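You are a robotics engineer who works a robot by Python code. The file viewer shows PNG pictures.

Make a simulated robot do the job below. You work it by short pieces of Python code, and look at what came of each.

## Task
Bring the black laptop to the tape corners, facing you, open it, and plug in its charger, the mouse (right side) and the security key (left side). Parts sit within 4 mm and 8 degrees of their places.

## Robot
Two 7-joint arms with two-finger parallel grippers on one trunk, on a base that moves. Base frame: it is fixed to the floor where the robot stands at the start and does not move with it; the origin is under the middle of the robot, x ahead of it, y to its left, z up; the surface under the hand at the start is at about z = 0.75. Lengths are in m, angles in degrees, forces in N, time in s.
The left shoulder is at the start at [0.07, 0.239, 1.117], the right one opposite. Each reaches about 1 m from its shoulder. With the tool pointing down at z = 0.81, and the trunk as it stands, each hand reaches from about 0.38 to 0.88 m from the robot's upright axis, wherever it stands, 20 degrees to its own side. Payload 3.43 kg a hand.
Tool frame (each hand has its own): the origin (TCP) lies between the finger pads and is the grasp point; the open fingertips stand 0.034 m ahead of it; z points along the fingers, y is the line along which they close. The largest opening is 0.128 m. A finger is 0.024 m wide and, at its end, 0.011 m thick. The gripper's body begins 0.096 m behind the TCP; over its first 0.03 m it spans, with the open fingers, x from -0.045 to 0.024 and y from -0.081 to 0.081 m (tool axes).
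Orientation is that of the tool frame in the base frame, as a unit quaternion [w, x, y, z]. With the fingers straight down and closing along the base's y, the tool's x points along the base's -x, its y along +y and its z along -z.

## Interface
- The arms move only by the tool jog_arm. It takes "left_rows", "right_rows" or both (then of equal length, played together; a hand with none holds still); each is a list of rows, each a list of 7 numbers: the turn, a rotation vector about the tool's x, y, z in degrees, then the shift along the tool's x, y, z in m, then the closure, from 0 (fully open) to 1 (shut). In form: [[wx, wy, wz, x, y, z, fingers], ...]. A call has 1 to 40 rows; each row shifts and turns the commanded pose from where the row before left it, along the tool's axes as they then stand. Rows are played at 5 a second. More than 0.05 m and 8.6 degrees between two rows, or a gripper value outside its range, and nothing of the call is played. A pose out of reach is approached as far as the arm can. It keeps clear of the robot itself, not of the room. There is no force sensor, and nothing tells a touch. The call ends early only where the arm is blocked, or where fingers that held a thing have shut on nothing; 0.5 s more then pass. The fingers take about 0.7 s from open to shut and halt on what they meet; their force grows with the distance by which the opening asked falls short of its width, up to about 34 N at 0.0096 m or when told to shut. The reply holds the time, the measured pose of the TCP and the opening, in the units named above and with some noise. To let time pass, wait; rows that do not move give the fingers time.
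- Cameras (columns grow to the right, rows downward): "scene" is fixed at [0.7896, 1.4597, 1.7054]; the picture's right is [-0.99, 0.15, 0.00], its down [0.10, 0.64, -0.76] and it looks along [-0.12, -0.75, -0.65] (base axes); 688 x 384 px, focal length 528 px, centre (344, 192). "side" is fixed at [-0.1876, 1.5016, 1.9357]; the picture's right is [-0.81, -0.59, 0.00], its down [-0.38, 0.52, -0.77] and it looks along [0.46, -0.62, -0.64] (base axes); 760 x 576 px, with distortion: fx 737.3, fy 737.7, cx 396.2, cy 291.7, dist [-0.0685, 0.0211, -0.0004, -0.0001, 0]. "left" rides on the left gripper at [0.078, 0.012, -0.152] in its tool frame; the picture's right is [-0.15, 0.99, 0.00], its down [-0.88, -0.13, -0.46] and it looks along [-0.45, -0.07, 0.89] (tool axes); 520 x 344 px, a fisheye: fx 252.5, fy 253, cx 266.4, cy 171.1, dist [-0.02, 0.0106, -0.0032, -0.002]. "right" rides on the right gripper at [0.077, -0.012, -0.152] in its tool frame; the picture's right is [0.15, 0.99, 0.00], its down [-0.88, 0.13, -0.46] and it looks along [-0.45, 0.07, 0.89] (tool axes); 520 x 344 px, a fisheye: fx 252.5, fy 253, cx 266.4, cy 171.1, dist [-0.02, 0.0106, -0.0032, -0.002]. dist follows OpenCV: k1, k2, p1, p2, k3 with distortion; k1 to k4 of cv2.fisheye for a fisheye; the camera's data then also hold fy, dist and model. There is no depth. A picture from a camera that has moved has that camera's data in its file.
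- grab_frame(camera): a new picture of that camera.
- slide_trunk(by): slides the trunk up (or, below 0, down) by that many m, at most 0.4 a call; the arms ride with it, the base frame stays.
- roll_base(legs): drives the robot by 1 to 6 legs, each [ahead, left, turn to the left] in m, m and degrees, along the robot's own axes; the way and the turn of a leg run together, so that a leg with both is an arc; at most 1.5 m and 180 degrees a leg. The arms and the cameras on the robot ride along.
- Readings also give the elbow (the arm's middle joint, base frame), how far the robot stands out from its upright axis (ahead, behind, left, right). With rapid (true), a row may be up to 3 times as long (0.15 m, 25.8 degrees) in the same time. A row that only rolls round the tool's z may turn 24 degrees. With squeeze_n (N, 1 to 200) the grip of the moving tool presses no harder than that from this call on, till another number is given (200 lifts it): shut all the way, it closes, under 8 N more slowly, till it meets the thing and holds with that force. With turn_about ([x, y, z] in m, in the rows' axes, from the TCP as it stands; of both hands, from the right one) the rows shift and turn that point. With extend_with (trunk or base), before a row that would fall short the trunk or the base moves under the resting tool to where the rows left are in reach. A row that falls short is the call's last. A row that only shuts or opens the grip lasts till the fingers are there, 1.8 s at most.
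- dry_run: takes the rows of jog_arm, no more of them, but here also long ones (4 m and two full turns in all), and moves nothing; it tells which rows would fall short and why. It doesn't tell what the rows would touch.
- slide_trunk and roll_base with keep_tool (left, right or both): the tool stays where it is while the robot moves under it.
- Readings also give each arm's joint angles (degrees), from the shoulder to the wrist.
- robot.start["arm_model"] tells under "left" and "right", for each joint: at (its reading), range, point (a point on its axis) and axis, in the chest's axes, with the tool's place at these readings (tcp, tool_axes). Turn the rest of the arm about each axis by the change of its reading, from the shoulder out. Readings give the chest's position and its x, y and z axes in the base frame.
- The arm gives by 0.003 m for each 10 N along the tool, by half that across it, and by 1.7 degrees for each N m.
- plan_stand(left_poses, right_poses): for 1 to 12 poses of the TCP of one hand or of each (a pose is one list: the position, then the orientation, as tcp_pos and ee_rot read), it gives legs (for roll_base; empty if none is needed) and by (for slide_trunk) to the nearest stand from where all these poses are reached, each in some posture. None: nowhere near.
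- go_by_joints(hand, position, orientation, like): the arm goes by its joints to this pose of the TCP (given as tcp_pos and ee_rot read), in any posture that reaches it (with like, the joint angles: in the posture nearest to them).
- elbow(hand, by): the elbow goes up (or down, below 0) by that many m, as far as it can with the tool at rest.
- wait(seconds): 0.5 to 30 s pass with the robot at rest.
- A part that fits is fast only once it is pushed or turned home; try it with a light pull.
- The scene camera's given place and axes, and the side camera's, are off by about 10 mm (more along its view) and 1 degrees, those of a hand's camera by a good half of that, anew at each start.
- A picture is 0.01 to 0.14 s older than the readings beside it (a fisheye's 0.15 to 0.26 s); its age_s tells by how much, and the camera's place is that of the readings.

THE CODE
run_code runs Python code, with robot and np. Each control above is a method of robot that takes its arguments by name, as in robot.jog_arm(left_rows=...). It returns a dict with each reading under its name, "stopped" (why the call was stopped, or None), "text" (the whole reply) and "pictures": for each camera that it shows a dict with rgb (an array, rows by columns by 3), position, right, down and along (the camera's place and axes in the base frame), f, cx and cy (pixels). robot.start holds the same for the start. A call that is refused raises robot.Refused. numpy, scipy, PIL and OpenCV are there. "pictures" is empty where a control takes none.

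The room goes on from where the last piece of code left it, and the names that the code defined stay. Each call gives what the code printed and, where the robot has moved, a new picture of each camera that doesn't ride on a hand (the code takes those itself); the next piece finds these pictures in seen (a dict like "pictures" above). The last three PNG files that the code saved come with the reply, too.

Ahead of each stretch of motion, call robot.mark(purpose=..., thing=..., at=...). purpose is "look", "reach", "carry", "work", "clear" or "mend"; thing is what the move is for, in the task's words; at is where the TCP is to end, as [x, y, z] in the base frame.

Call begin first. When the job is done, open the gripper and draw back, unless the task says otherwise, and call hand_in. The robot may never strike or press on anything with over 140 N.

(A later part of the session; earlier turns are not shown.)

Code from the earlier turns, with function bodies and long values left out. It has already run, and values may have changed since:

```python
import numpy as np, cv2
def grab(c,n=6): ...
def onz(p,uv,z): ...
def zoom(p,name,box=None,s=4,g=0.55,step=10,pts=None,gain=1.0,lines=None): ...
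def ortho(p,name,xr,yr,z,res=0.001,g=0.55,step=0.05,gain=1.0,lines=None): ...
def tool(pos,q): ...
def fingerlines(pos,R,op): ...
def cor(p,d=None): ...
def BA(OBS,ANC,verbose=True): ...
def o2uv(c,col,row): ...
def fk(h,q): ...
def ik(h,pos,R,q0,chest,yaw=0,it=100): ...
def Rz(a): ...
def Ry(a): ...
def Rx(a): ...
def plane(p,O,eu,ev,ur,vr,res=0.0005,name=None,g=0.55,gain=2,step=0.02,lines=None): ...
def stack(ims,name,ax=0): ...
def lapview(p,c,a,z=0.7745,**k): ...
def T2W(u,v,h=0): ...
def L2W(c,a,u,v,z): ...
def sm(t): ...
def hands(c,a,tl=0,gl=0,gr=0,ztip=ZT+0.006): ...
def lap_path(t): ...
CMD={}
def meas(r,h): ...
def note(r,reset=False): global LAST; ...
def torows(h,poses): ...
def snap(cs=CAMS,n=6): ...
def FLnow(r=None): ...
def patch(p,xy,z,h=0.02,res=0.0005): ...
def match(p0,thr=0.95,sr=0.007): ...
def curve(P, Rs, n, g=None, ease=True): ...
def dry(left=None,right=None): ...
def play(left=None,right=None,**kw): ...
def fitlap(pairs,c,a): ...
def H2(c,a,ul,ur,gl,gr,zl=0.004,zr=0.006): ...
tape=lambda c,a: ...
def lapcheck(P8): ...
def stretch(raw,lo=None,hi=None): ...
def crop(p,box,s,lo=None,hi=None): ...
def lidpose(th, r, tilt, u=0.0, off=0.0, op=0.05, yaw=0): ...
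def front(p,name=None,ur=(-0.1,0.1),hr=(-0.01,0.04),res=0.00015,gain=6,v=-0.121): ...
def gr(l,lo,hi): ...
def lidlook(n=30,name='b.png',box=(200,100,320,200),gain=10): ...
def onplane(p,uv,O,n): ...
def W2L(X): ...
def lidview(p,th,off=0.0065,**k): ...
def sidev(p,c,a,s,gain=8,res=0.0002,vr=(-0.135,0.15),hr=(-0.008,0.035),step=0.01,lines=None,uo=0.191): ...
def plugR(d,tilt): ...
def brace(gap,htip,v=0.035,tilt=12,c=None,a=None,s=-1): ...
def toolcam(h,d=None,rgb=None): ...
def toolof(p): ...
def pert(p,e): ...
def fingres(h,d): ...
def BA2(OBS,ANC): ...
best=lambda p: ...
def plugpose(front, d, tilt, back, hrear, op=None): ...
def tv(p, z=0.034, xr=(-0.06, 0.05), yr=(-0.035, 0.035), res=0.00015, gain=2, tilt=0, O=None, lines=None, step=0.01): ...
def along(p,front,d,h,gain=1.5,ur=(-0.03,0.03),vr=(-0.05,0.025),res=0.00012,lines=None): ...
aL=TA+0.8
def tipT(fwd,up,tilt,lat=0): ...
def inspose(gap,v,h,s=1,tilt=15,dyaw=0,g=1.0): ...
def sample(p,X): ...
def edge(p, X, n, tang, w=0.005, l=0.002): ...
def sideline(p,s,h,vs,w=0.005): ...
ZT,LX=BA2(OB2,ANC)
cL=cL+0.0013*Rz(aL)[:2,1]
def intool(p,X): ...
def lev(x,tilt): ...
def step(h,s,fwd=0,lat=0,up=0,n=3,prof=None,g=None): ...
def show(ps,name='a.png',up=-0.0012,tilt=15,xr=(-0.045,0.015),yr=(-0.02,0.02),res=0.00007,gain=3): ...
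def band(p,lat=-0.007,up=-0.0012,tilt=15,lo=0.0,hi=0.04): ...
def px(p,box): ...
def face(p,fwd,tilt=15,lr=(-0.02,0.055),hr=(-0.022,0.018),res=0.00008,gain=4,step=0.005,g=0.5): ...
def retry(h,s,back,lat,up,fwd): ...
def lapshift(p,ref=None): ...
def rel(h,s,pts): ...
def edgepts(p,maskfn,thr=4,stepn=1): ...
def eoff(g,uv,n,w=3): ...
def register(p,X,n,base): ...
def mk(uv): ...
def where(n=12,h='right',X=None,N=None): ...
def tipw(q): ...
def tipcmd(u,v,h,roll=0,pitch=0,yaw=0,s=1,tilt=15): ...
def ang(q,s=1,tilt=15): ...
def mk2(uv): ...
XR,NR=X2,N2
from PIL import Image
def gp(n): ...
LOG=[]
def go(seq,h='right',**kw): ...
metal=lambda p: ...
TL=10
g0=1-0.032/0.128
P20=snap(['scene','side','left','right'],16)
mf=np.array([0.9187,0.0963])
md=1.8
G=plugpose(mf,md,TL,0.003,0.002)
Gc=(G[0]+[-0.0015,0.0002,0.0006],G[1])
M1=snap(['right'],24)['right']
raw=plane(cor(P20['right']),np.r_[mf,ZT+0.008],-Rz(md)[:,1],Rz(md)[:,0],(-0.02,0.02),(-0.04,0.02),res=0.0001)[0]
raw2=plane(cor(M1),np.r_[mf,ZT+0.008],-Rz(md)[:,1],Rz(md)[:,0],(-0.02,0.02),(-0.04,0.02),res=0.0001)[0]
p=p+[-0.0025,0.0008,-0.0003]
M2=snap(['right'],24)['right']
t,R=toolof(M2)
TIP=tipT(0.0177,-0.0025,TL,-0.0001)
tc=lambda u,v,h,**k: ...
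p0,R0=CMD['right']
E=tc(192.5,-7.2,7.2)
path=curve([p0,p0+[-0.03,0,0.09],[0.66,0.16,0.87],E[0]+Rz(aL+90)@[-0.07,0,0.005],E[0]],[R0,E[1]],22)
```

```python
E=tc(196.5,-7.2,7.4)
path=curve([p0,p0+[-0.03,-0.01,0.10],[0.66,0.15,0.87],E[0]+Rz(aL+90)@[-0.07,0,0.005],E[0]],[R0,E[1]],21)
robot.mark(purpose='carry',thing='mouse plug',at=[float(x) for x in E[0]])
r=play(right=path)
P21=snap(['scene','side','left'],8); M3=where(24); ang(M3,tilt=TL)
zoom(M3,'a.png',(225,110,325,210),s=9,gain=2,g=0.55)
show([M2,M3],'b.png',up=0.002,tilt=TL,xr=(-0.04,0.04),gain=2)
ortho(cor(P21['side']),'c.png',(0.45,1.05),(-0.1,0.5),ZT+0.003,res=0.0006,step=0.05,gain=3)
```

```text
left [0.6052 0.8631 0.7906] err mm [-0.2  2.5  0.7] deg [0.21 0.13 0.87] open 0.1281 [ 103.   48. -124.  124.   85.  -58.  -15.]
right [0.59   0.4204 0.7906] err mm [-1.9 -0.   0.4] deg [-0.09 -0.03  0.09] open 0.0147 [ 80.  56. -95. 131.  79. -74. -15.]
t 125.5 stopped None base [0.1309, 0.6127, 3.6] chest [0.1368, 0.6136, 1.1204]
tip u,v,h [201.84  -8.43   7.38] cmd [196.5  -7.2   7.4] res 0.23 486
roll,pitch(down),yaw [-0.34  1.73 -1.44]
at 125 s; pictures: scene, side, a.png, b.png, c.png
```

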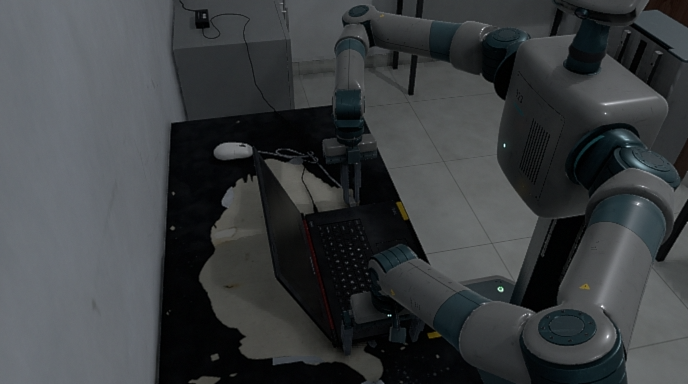

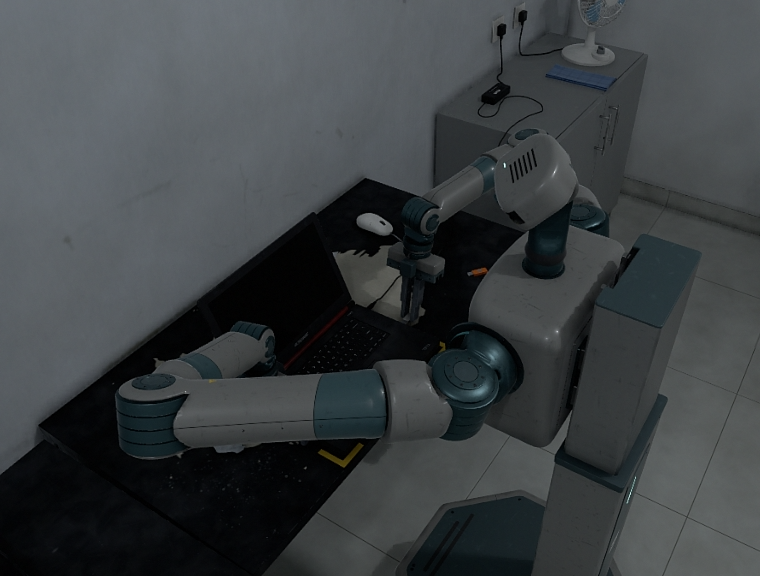

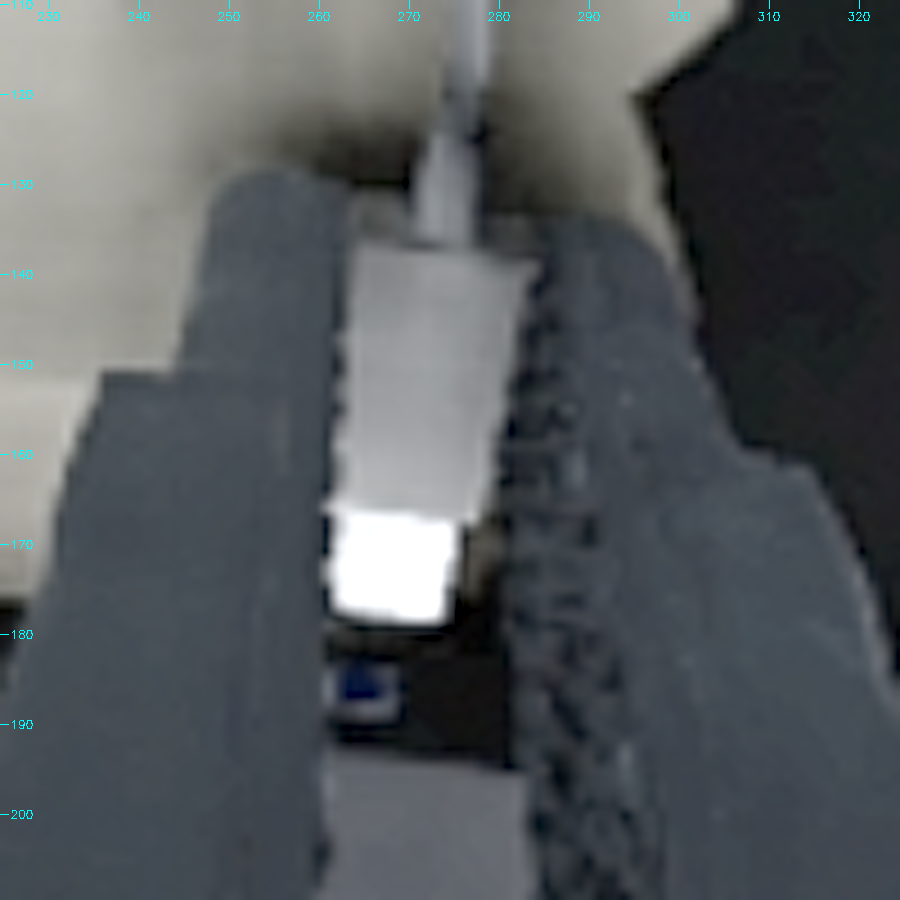

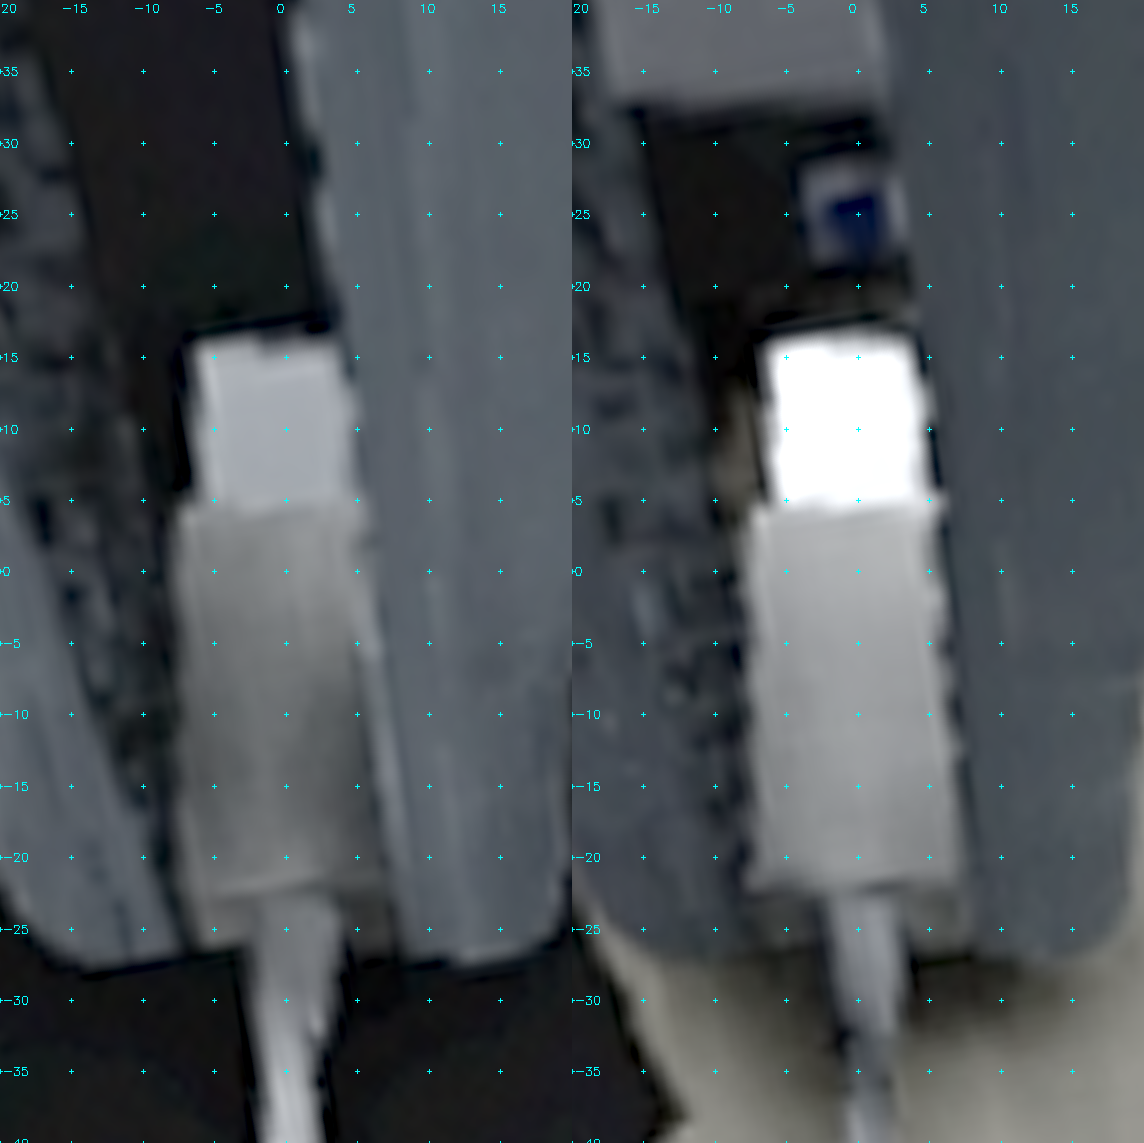

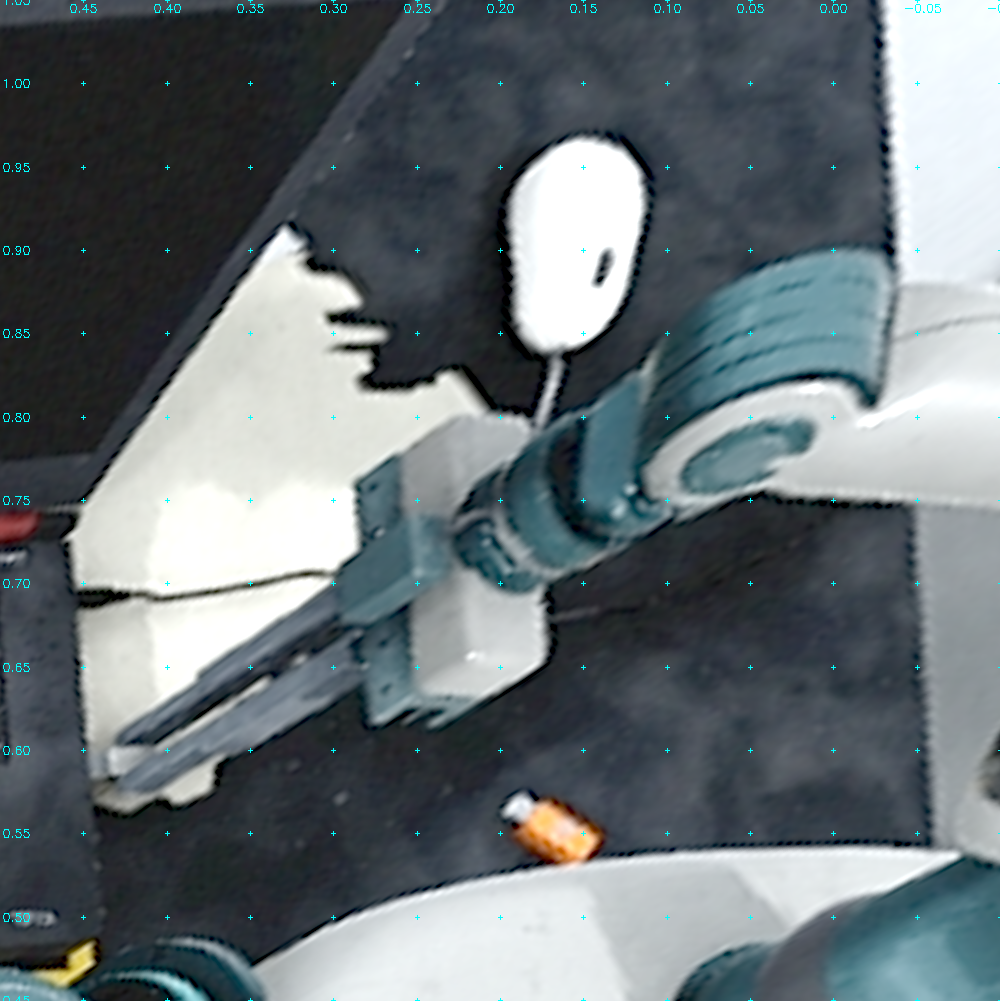

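```python
T=[]
for i in range(12):
    p=grab('right',1); T.append(tipw(p))
print(np.round(T,2)); print(np.mean(T,0))
M3r=snap(['right'],32)['right']; ang(M3r,tilt=TL)
zoom(M3r,'a.png',None,s=3,gain=2.5,g=0.55,step=40)
stack([face(M3r,0.0177+0.0095,tilt=TL,lr=(-0.06,0.06),hr=(-0.016,0.014),gain=4)],'b.png')
for n in ['Q1','Q5','Q9','Q10','Q16','Q21','Q24','Q26','Q28','Q29']:
    p=gp(n); print(n,toolof(p)[0].round(4), np.round(toolof(register(p,XR,NR,p)[0])[0]-toolof(p)[0],4))
```

```text
[[197.88  -9.97   8.44]
 [197.88  -9.97   8.44]
 [197.88  -9.97   8.44]
 [197.88  -9.97   8.44]
 [197.88  -9.97   8.44]
 [197.88  -9.97   8.44]
 [197.88  -9.97   8.44]
 [197.88  -9.97   8.44]
 [197.88  -9.97   8.44]
 [197.88  -9.97   8.44]
 [197.88  -9.97   8.44]
 [197.88  -9.97   8.44]]
[197.8776  -9.971    8.4372]
roll,pitch(down),yaw [0.02 0.02 0.03]
Q1 [0.7887 0.3477 0.7856] [0.0162 0.0164 0.0323]
Q5 [0.6884 0.433  0.79  ] [ 0.0001  0.0001 -0.    ]
Q9 [0.6878 0.4342 0.7899] [-0.0007 -0.001  -0.0002]
Q10 [0.6873 0.4353 0.7894] [-0.0004 -0.0019  0.001 ]
Q16 [0.6865 0.433  0.7894] [-0.0001  0.     -0.    ]
Q21 [0.6868 0.4331 0.7903] [-0.  0. -0.]
Q24 [0.6865 0.4335 0.7898] [0. 0. 0.]
Q26 [0.6864 0.4338 0.7894] [ 0.0003 -0.0002  0.0004]
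Q28 [0.6892 0.4396 0.7881] [0.0006 0.0001 0.0007]
Q29 [0.6865 0.4449 0.7902] [-0.0007 -0.0015  0.0001]
at 125 s; pictures: a.png, b.png
```

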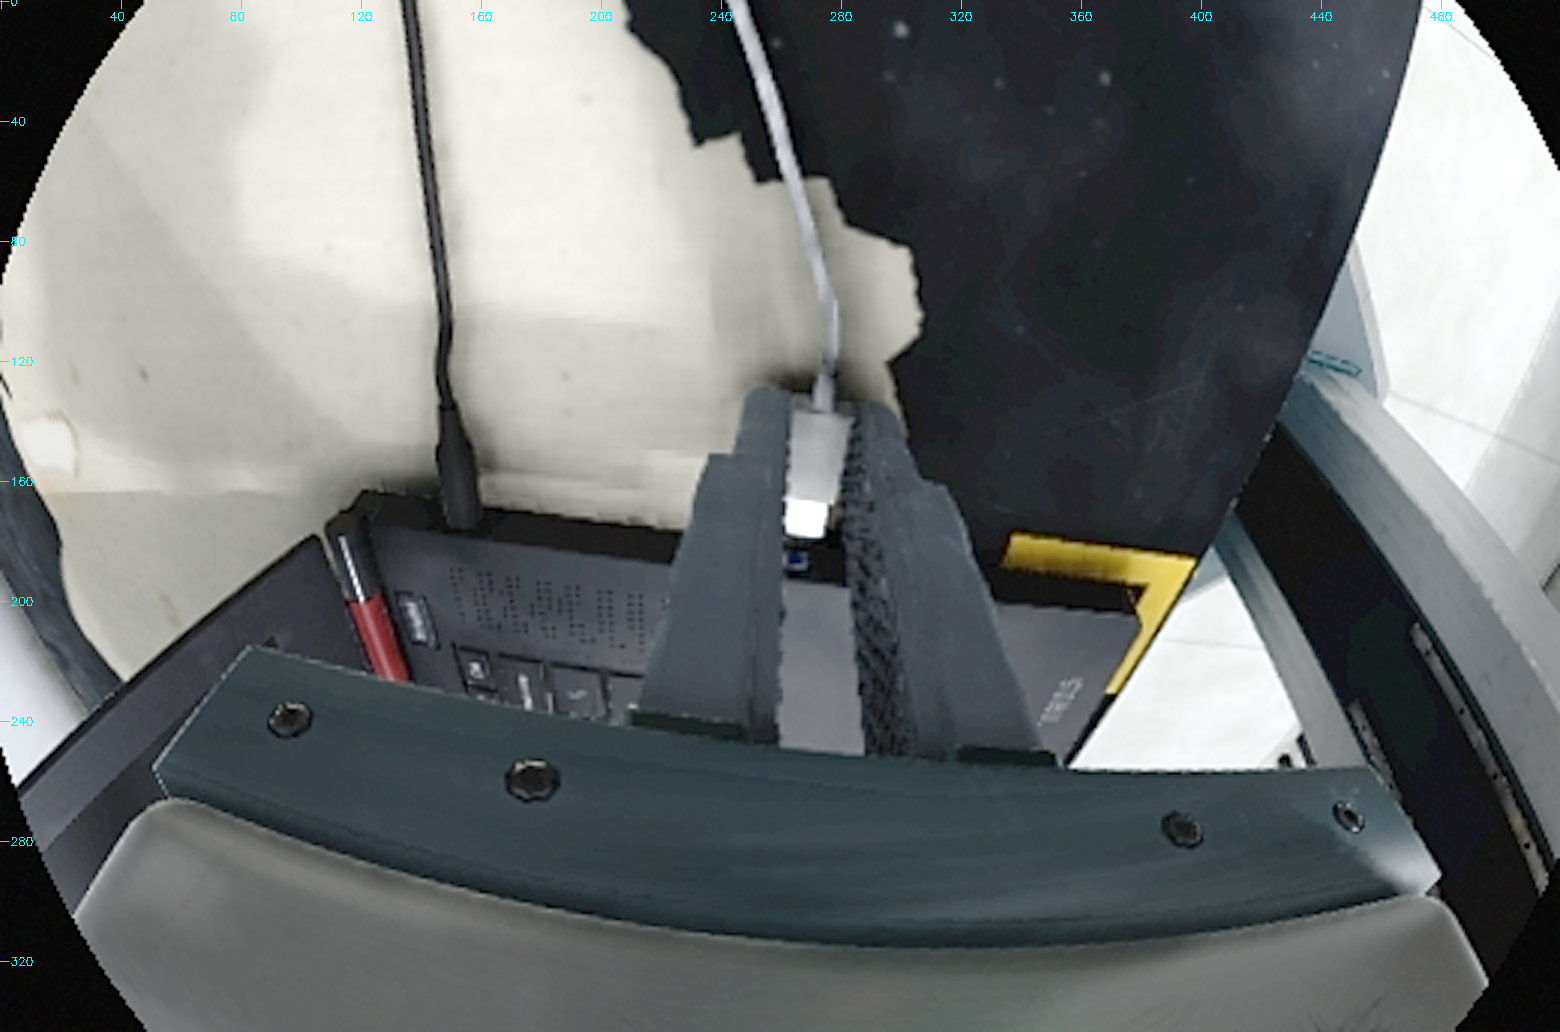

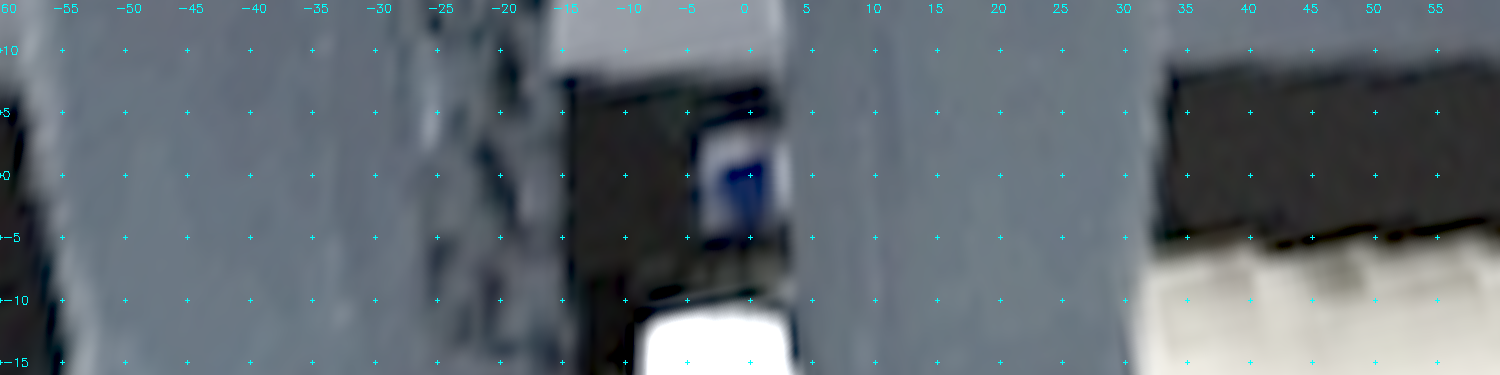

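```python
def mk(p,boxes,excl=()):
    c=cor(p)
    def fn(uv):
        X=onz(c,uv,ZT); ok=np.zeros(len(uv),bool)
        for (a,b,cc,d,h) in boxes:
            k=(uv[:,0]>a)&(uv[:,0]<cc)&(uv[:,1]>b)&(uv[:,1]<d); ok|=k
            if k.any(): X[k]=onz(c,uv[k],ZT+h)
        for L,w in excl:
            L=np.array(L,float); Q=np.concatenate([np.linspace(L[i],L[i+1],60) for i in range(len(L)-1)])
            ok&=np.linalg.norm(uv[:,None]-Q[None],axis=2).min(1)>w
        return X,ok
    return edgepts(p,fn,thr=3)
XC,NC=XR,NR
XR,NR,uv=mk(M3r,[(200,0,308,128,0),(0,60,45,205,0),(335,170,400,228,0),(405,0,480,115,0),(163,164,218,182,0.002),(106,176,135,222,0.02)],[([(245,0),(268,75),(277,105),(275,130)],9)])
zoom(M3r,'a.png',None,s=3,gain=2.5,step=0,pts=uv)
def go(seq,h='right',n=16,**kw):
    import io,contextlib
    with contextlib.redirect_stdout(io.StringIO()):
        r=play(**{h:seq},**kw)
    if r['stopped']: print(r['stopped'])
    q=where(n,h=h); ang(q,s=1 if h=='right' else -1,tilt=TL); LOG.append(q); o='left' if h=='right' else 'right'
    t,R=meas(r,h); print('   open',r[h+'_opening'],'raw',np.round(W2L(t+R@TIP)[0]*1000,1),o,r[o+'_tcp_pos']); return q
where()
robot.mark(purpose='work',thing='mouse plug',at=[float(x) for x in tc(177.5,-6.3,9.0)[0]])
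M4=go([tc(195,-5.2,7.8),tc(193,-3.6,8.3),tc(191,-3.2,8.4)])
gap=tipw(M4)[0]-189.3
stack([face(M3r,0.0177+0.0086,tilt=TL,lr=(-0.02,0.05),hr=(-0.016,0.014),gain=3),face(M4,0.0177+gap/1000,tilt=TL,lr=(-0.02,0.05),hr=(-0.016,0.014),gain=3)],'b.png')
```

```text
tip u,v,h [197.87  -9.97   8.44] cmd [196.5  -7.2   7.4] res 0.01 722
tip u,v,h [191.65  -6.39   8.33] cmd [191.   -3.2   8.4] res 0.08 721
roll,pitch(down),yaw [ 0.09 -0.11  0.96]
   open 0.0147 raw [191.7  -4.2  10.3] left [0.6051, 0.8631, 0.7907]
at 126 s; pictures: scene, side, a.png, b.png
```

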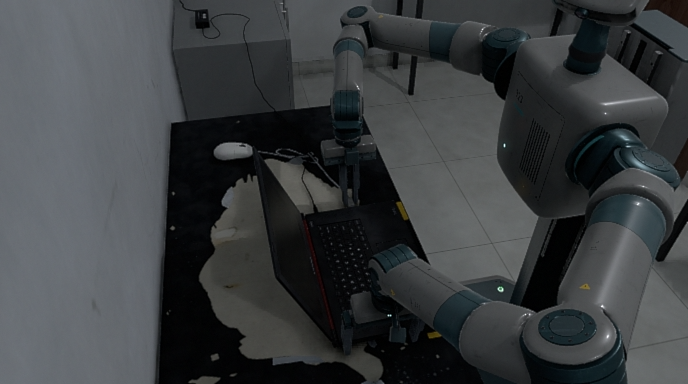

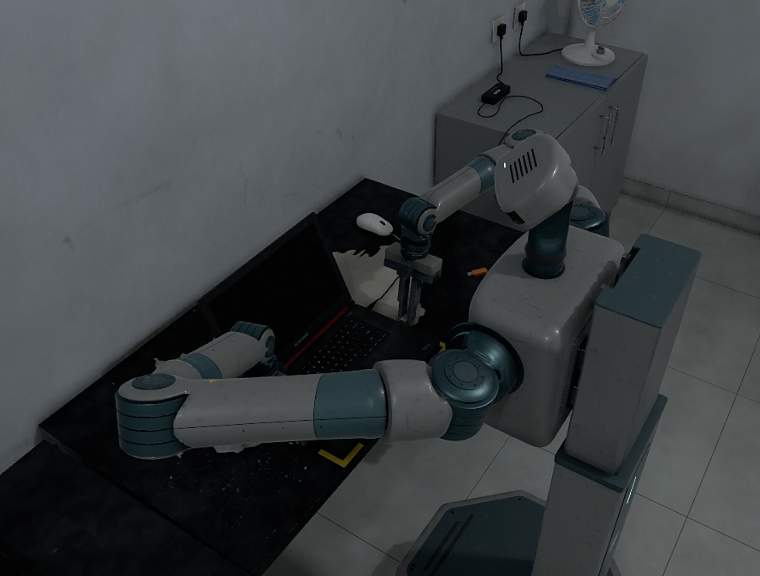

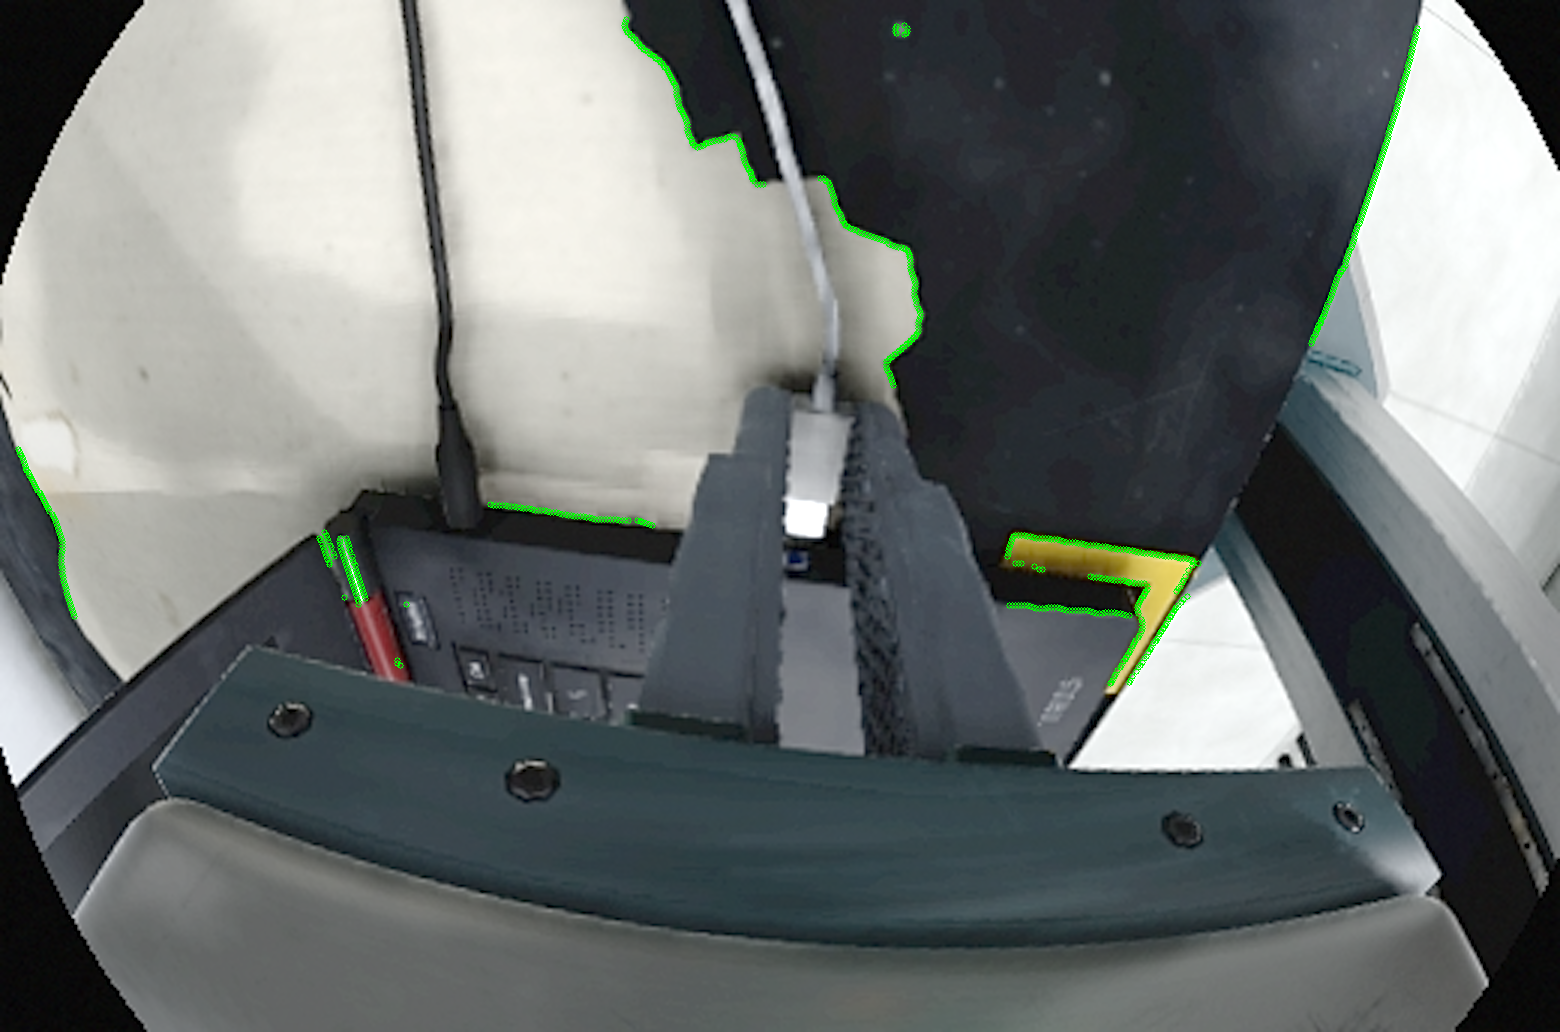

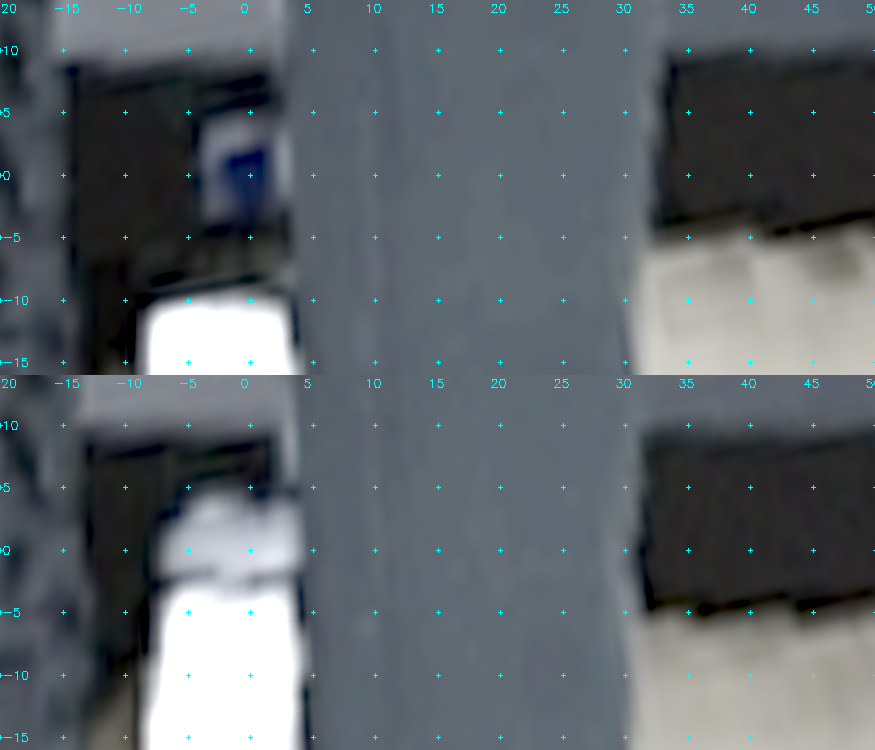

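```python
M5=go([tc(189,-3.3,8.6,yaw=-0.3),tc(186.5,-3.4,8.7,yaw=-0.5),tc(184.5,-3.4,8.7,yaw=-0.5,pitch=0.2)])
stack([face(M5,0.0177,tilt=TL,lr=(-0.02,0.05),hr=(-0.016,0.014),gain=g) for g in (3,1.2)],'b.png')
```

```text
tip u,v,h [188.36  -5.68   8.66] cmd [184.5  -3.4   8.7] res 0.10 693
roll,pitch(down),yaw [0.17 0.31 0.52]
   open 0.0147 raw [190.4  -3.9   8.1] left [0.6048, 0.8625, 0.79]
at 127 s; pictures: scene, side, b.png
```

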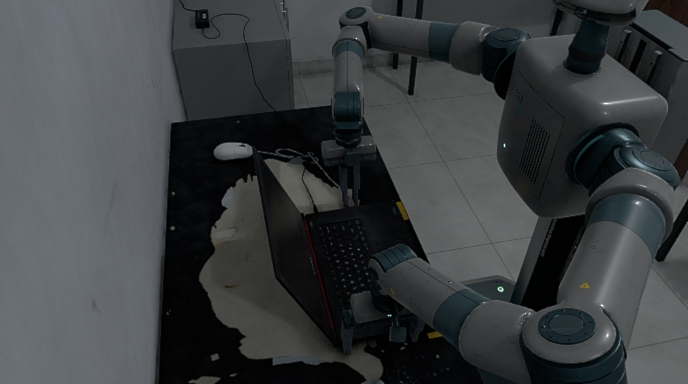

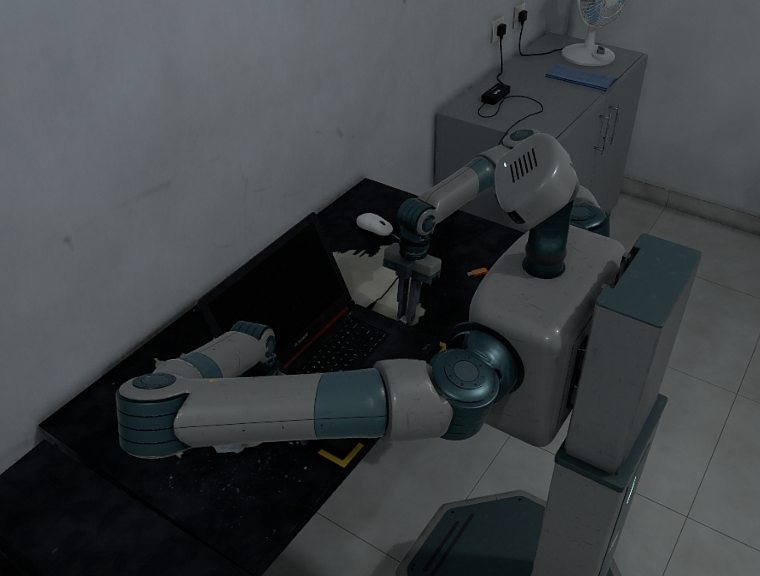

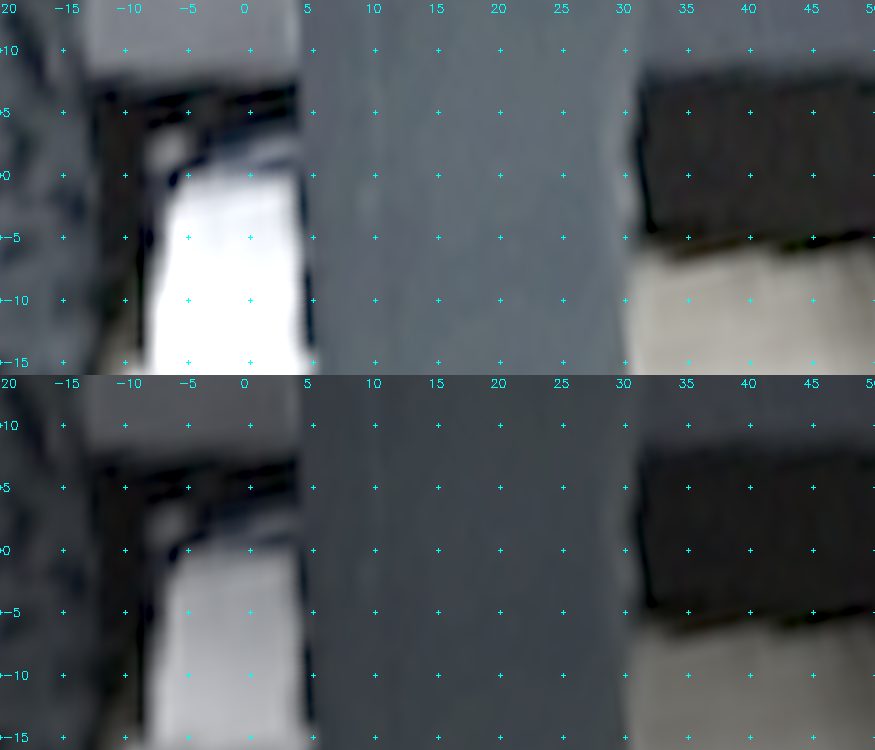

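```python
M6=go([tc(188.5,-3.7,9.4,yaw=-0.6),tc(189.3,-4.2,10.4,yaw=-0.7),tc(187.8,-4.2,10.5,yaw=-0.7)])
stack([face(M6,0.0177+(tipw(M6)[0]-188.36)/1000,tilt=TL,lr=(-0.02,0.05),hr=(-0.016,0.014),gain=g) for g in (3,)],'b.png')
```

```text
tip u,v,h [188.39  -6.05   9.27] cmd [187.8  -4.2  10.5] res 0.10 694
roll,pitch(down),yaw [0.05 0.29 0.42]
   open 0.0147 raw [189.5  -4.3   8.2] left [0.6049, 0.8627, 0.79]
at 128 s; pictures: scene, side, b.png
```

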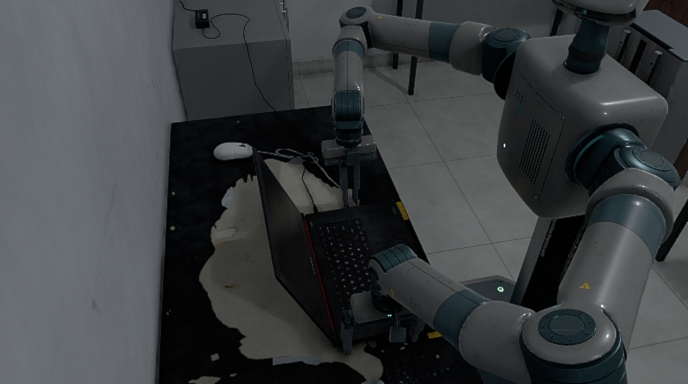

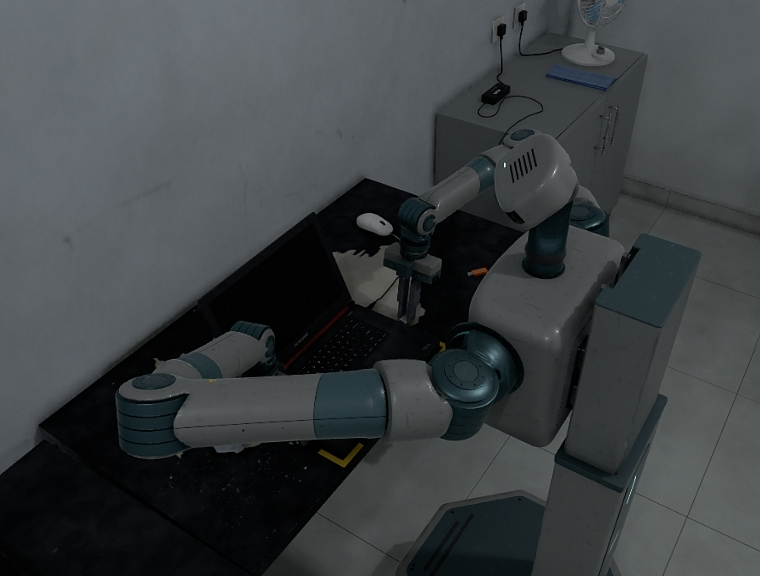

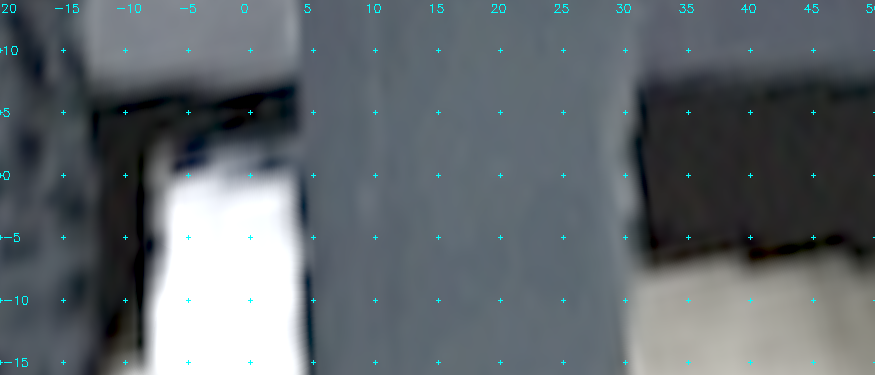

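```python
M7=go([tc(188.6,-4.4,11.3,yaw=-0.7),tc(188.0,-4.4,11.6,yaw=-0.7),tc(186.8,-4.4,11.6,yaw=-0.7)])
stack([face(M7,0.0177+(tipw(M7)[0]-188.36)/1000,tilt=TL,lr=(-0.02,0.05),hr=(-0.016,0.014),gain=g) for g in (3,)],'b.png')
```

```text
tip u,v,h [188.4   -6.75  10.18] cmd [186.8  -4.4  11.6] res 0.10 690
roll,pitch(down),yaw [0.03 0.31 0.39]
   open 0.0147 raw [190.4  -4.6   9.6] left [0.6049, 0.8626, 0.79]
at 129 s; pictures: scene, side, b.png
```

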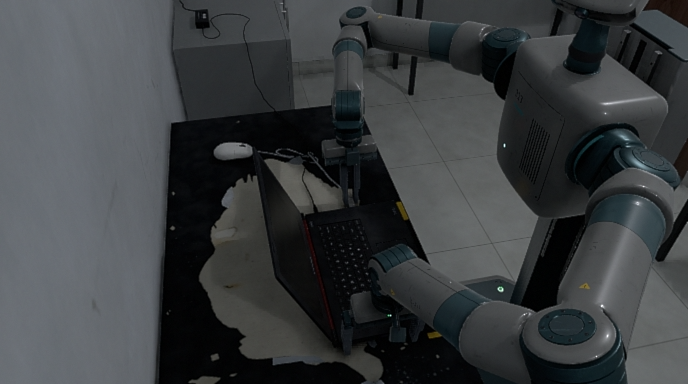

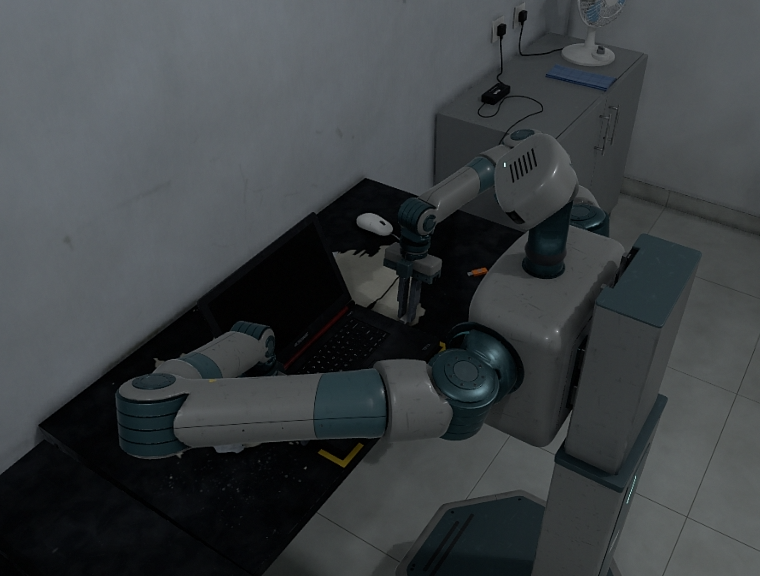

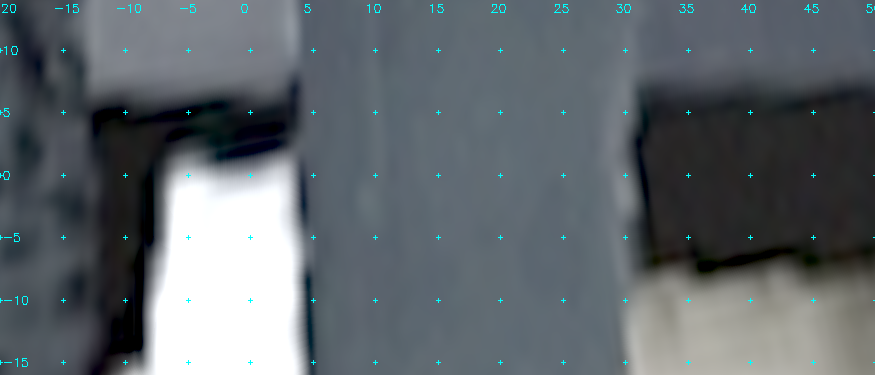

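```python
acc=[]
for i in range(4,27):
    p=gp('Q%d'%i); qq=register(p,XC,NC,p)[0]
    raw=plane(cor(qq),L2W(cL,aL,0.18985,0,ZT),Rz(aL)[:,0],[0,0,1],(-0.024,0.006),(-0.004,0.020),res=0.00005)[0]; acc.append(raw/np.mean(raw[:40]))
A=np.mean(acc,0)
im=(255*np.clip(A/2.2,0,1)**0.6).astype(np.uint8).copy()
for v in range(-24,6,2): cv2.putText(im,str(v),(int((v+24)/0.05)-8,12),0,0.35,(0,255,255),1); cv2.line(im,(int((v+24)/0.05),14),(int((v+24)/0.05),22),(0,255,255))
for h in range(-4,20,2): cv2.putText(im,str(h),(10,int((20-h)/0.05)+4),0,0.35,(0,255,255),1); cv2.line(im,(0,int((20-h)/0.05)),(8,int((20-h)/0.05)),(0,255,255))
Image.fromarray(im).resize((1200,960)).save('a.png')
g=A.mean(2); vs=-24+0.05*np.arange(g.shape[1]); hs=20-0.05*np.arange(g.shape[0])
print([(round(v,1),round(x,2)) for v,x in zip(vs[::10],g[(hs>5)&(hs<10)].mean(0)[::10].tolist())])
print([(round(v,1),round(x,2)) for v,x in zip(hs[::10],g[:,(vs>-13)&(vs<-4)].mean(1)[::10].tolist())])
print([(round(v,1),round(x,2)) for v,x in zip(hs[::10],g[:,((vs>-16)&(vs<-15))|((vs>-2.5)&(vs<-1.5))].mean(1)[::10].tolist())])
```

```text
[(np.float64(-24.0), 0.05), (np.float64(-23.5), 0.05), (np.float64(-23.0), 0.06), (np.float64(-22.5), 0.06), (np.float64(-22.0), 0.06), (np.float64(-21.5), 0.06), (np.float64(-21.0), 0.06), (np.float64(-20.5), 0.06), (np.float64(-20.0), 0.06), (np.float64(-19.5), 0.06), (np.float64(-19.0), 0.06), (np.float64(-18.5), 0.05), (np.float64(-18.0), 0.04), (np.float64(-17.5), 0.06), (np.float64(-17.0), 0.13), (np.float64(-16.5), 0.24), (np.float64(-16.0), 0.35), (np.float64(-15.5), 0.43), (np.float64(-15.0), 0.44), (np.float64(-14.5), 0.36), (np.float64(-14.0), 0.25), (np.float64(-13.5), 0.18), (np.float64(-13.0), 0.17), (np.float64(-12.5), 0.17), (np.float64(-12.0), 0.18), (np.float64(-11.5),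 0.18), (np.float64(-11.0), 0.18), (np.float64(-10.5), 0.18), (np.float64(-10.0), 0.19), (np.float64(-9.5), 0.21), (np.float64(-9.0), 0.23), (np.float64(-8.5), 0.26), (np.float64(-8.0), 0.29), (np.float64(-7.5), 0.32), (np.float64(-7.0), 0.34), (np.float64(-6.5), 0.36), (np.float64(-6.0), 0.38), (np.float64(-5.5), 0.38), (np.float64(-5.0), 0.37), (np.float64(-4.5), 0.38), (np.float64(-4.0), 0.46), (np.float64(-3.5), 0.65), (np.float64(-3.0), 0.88), (np.float64(-2.5), 1.07), (np.float64(-2.0), 1.08), (np.float64(-1.5), 0.84), (np.float64(-1.0), 0.43), (np.float64(-0.5), 0.11), (np.float64(0.0), 0.02), (np.float64(0.5), 0.05), (np.float64(1.0), 0.08), (np.float64(1.5), 0.09), (np.float64(2.0), 0.09), (np.float64(2.5), 0.09), (np.float64(3.0), 0.09), (np.float64(3.5), 0.09), (np.float64(4.0), 0.09), (np.float64(4.5), 0.09), (np.float64(5.0), 0.09), (np.float64(5.5), 0.09)]
[(np.float64(20.0), 1.02), (np.float64(19.5), 1.01), (np.float64(19.0), 1.0), (np.float64(18.5), 1.02), (np.float64(18.0), 1.04), (np.float64(17.5), 1.04), (np.float64(17.0), 0.99), (np.float64(16.5), 0.86), (np.float64(16.0), 0.64), (np.float64(15.5), 0.38), (np.float64(15.0), 0.16), (np.float64(14.5), 0.04), (np.float64(14.0), 0.02), (np.float64(13.5), 0.04), (np.float64(13.0), 0.05), (np.float64(12.5), 0.05), (np.float64(12.0), 0.1), (np.float64(11.5), 0.23), (np.float64(11.0), 0.43), (np.float64(10.5), 0.62), (np.float64(10.0), 0.72), (np.float64(9.5), 0.67), (np.float64(9.0), 0.48), (np.float64(8.5), 0.26), (np.float64(8.0), 0.1), (np.float64(7.5), 0.06), (np.float64(7.0), 0.06), (np.float64(6.5), 0.09), (np.float64(6.0), 0.17), (np.float64(5.5), 0.3), (np.float64(5.0), 0.44), (np.float64(4.5), 0.52), (np.float64(4.0), 0.5), (np.float64(3.5), 0.41), (np.float64(3.0), 0.26), (np.float64(2.5), 0.12), (np.float64(2.0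), 0.03), (np.float64(1.5), 0.02), (np.float64(1.0), 0.1), (np.float64(0.5), 0.26), (np.float64(0.0), 0.48), (np.float64(-0.5), 0.71), (np.float64(-1.0), 0.88), (np.float64(-1.5), 0.98), (np.float64(-2.0), 1.03), (np.float64(-2.5), 1.06), (np.float64(-3.0), 1.08), (np.float64(-3.5), 1.1)]
[(np.float64(20.0), 1.0), (np.float64(19.5), 0.99), (np.float64(19.0), 0.99), (np.float64(18.5), 1.01), (np.float64(18.0), 1.04), (np.float64(17.5), 1.05), (np.float64(17.0), 0.99), (np.float64(16.5), 0.83), (np.float64(16.0), 0.59), (np.float64(15.5), 0.33), (np.float64(15.0), 0.12), (np.float64(14.5), 0.03), (np.float64(14.0), 0.01), (np.float64(13.5), 0.03), (np.float64(13.0), 0.03), (np.float64(12.5), 0.04), (np.float64(12.0), 0.08), (np.float64(11.5), 0.18), (np.float64(11.0), 0.32), (np.float64(10.5), 0.48), (np.float64(10.0), 0.64), (np.float64(9.5), 0.76), (np.float64(9.0), 0.8), (np.float64(8.5), 0.78), (np.float64(8.0), 0.73), (np.float64(7.5), 0.7), (np.float64(7.0), 0.71), (np.float64(6.5), 0.72), (np.float64(6.0), 0.72), (np.float64(5.5), 0.7), (np.float64(5.0), 0.66), (np.float64(4.5), 0.58), (np.float64(4.0), 0.46), (np.float64(3.5), 0.31), (np.float64(3.0), 0.17), (np.float64(2.5), 0.08), (np.float64(2.0), 0.04), (np.float64(1.5), 0.04), (np.float64(1.0), 0.1), (np.float64(0.5), 0.22), (np.float64(0.0), 0.37), (np.float64(-0.5), 0.5), (np.float64(-1.0), 0.61), (np.float64(-1.5), 0.71), (np.float64(-2.0), 0.82), (np.float64(-2.5), 0.92), (np.float64(-3.0), 1.02), (np.float64(-3.5), 1.09)]
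at 129 s; pictures: a.png
```

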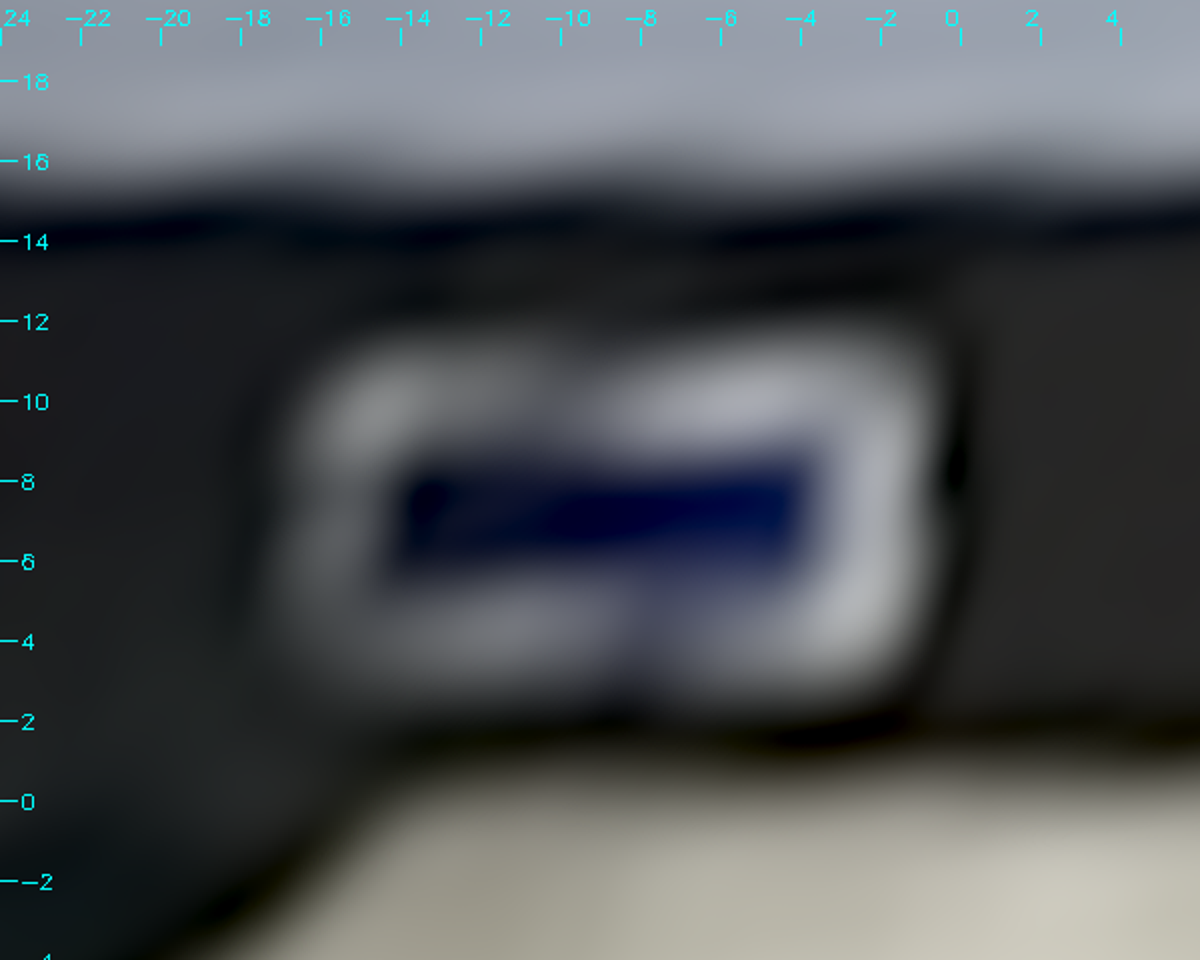

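```python
M8=go([tc(186.3,-4.3,12.0,yaw=-0.7),tc(184.5,-4.3,12.0,yaw=-0.7,pitch=0.1),tc(183,-4.3,12.0,yaw=-0.7,pitch=0.3)])
stack([face(M8,0.0177+(tipw(M8)[0]-188.36)/1000,tilt=TL,lr=(-0.02,0.05),hr=(-0.016,0.014),gain=g) for g in (3,1)],'b.png')
```

```text
tip u,v,h [188.32  -6.71  10.27] cmd [183.   -4.3  12. ] res 0.10 689
roll,pitch(down),yaw [0.15 0.84 0.42]
   open 0.0147 raw [190.3  -4.7   9.7] left [0.6049, 0.8625, 0.7901]
at 130 s; pictures: scene, side, b.png
```

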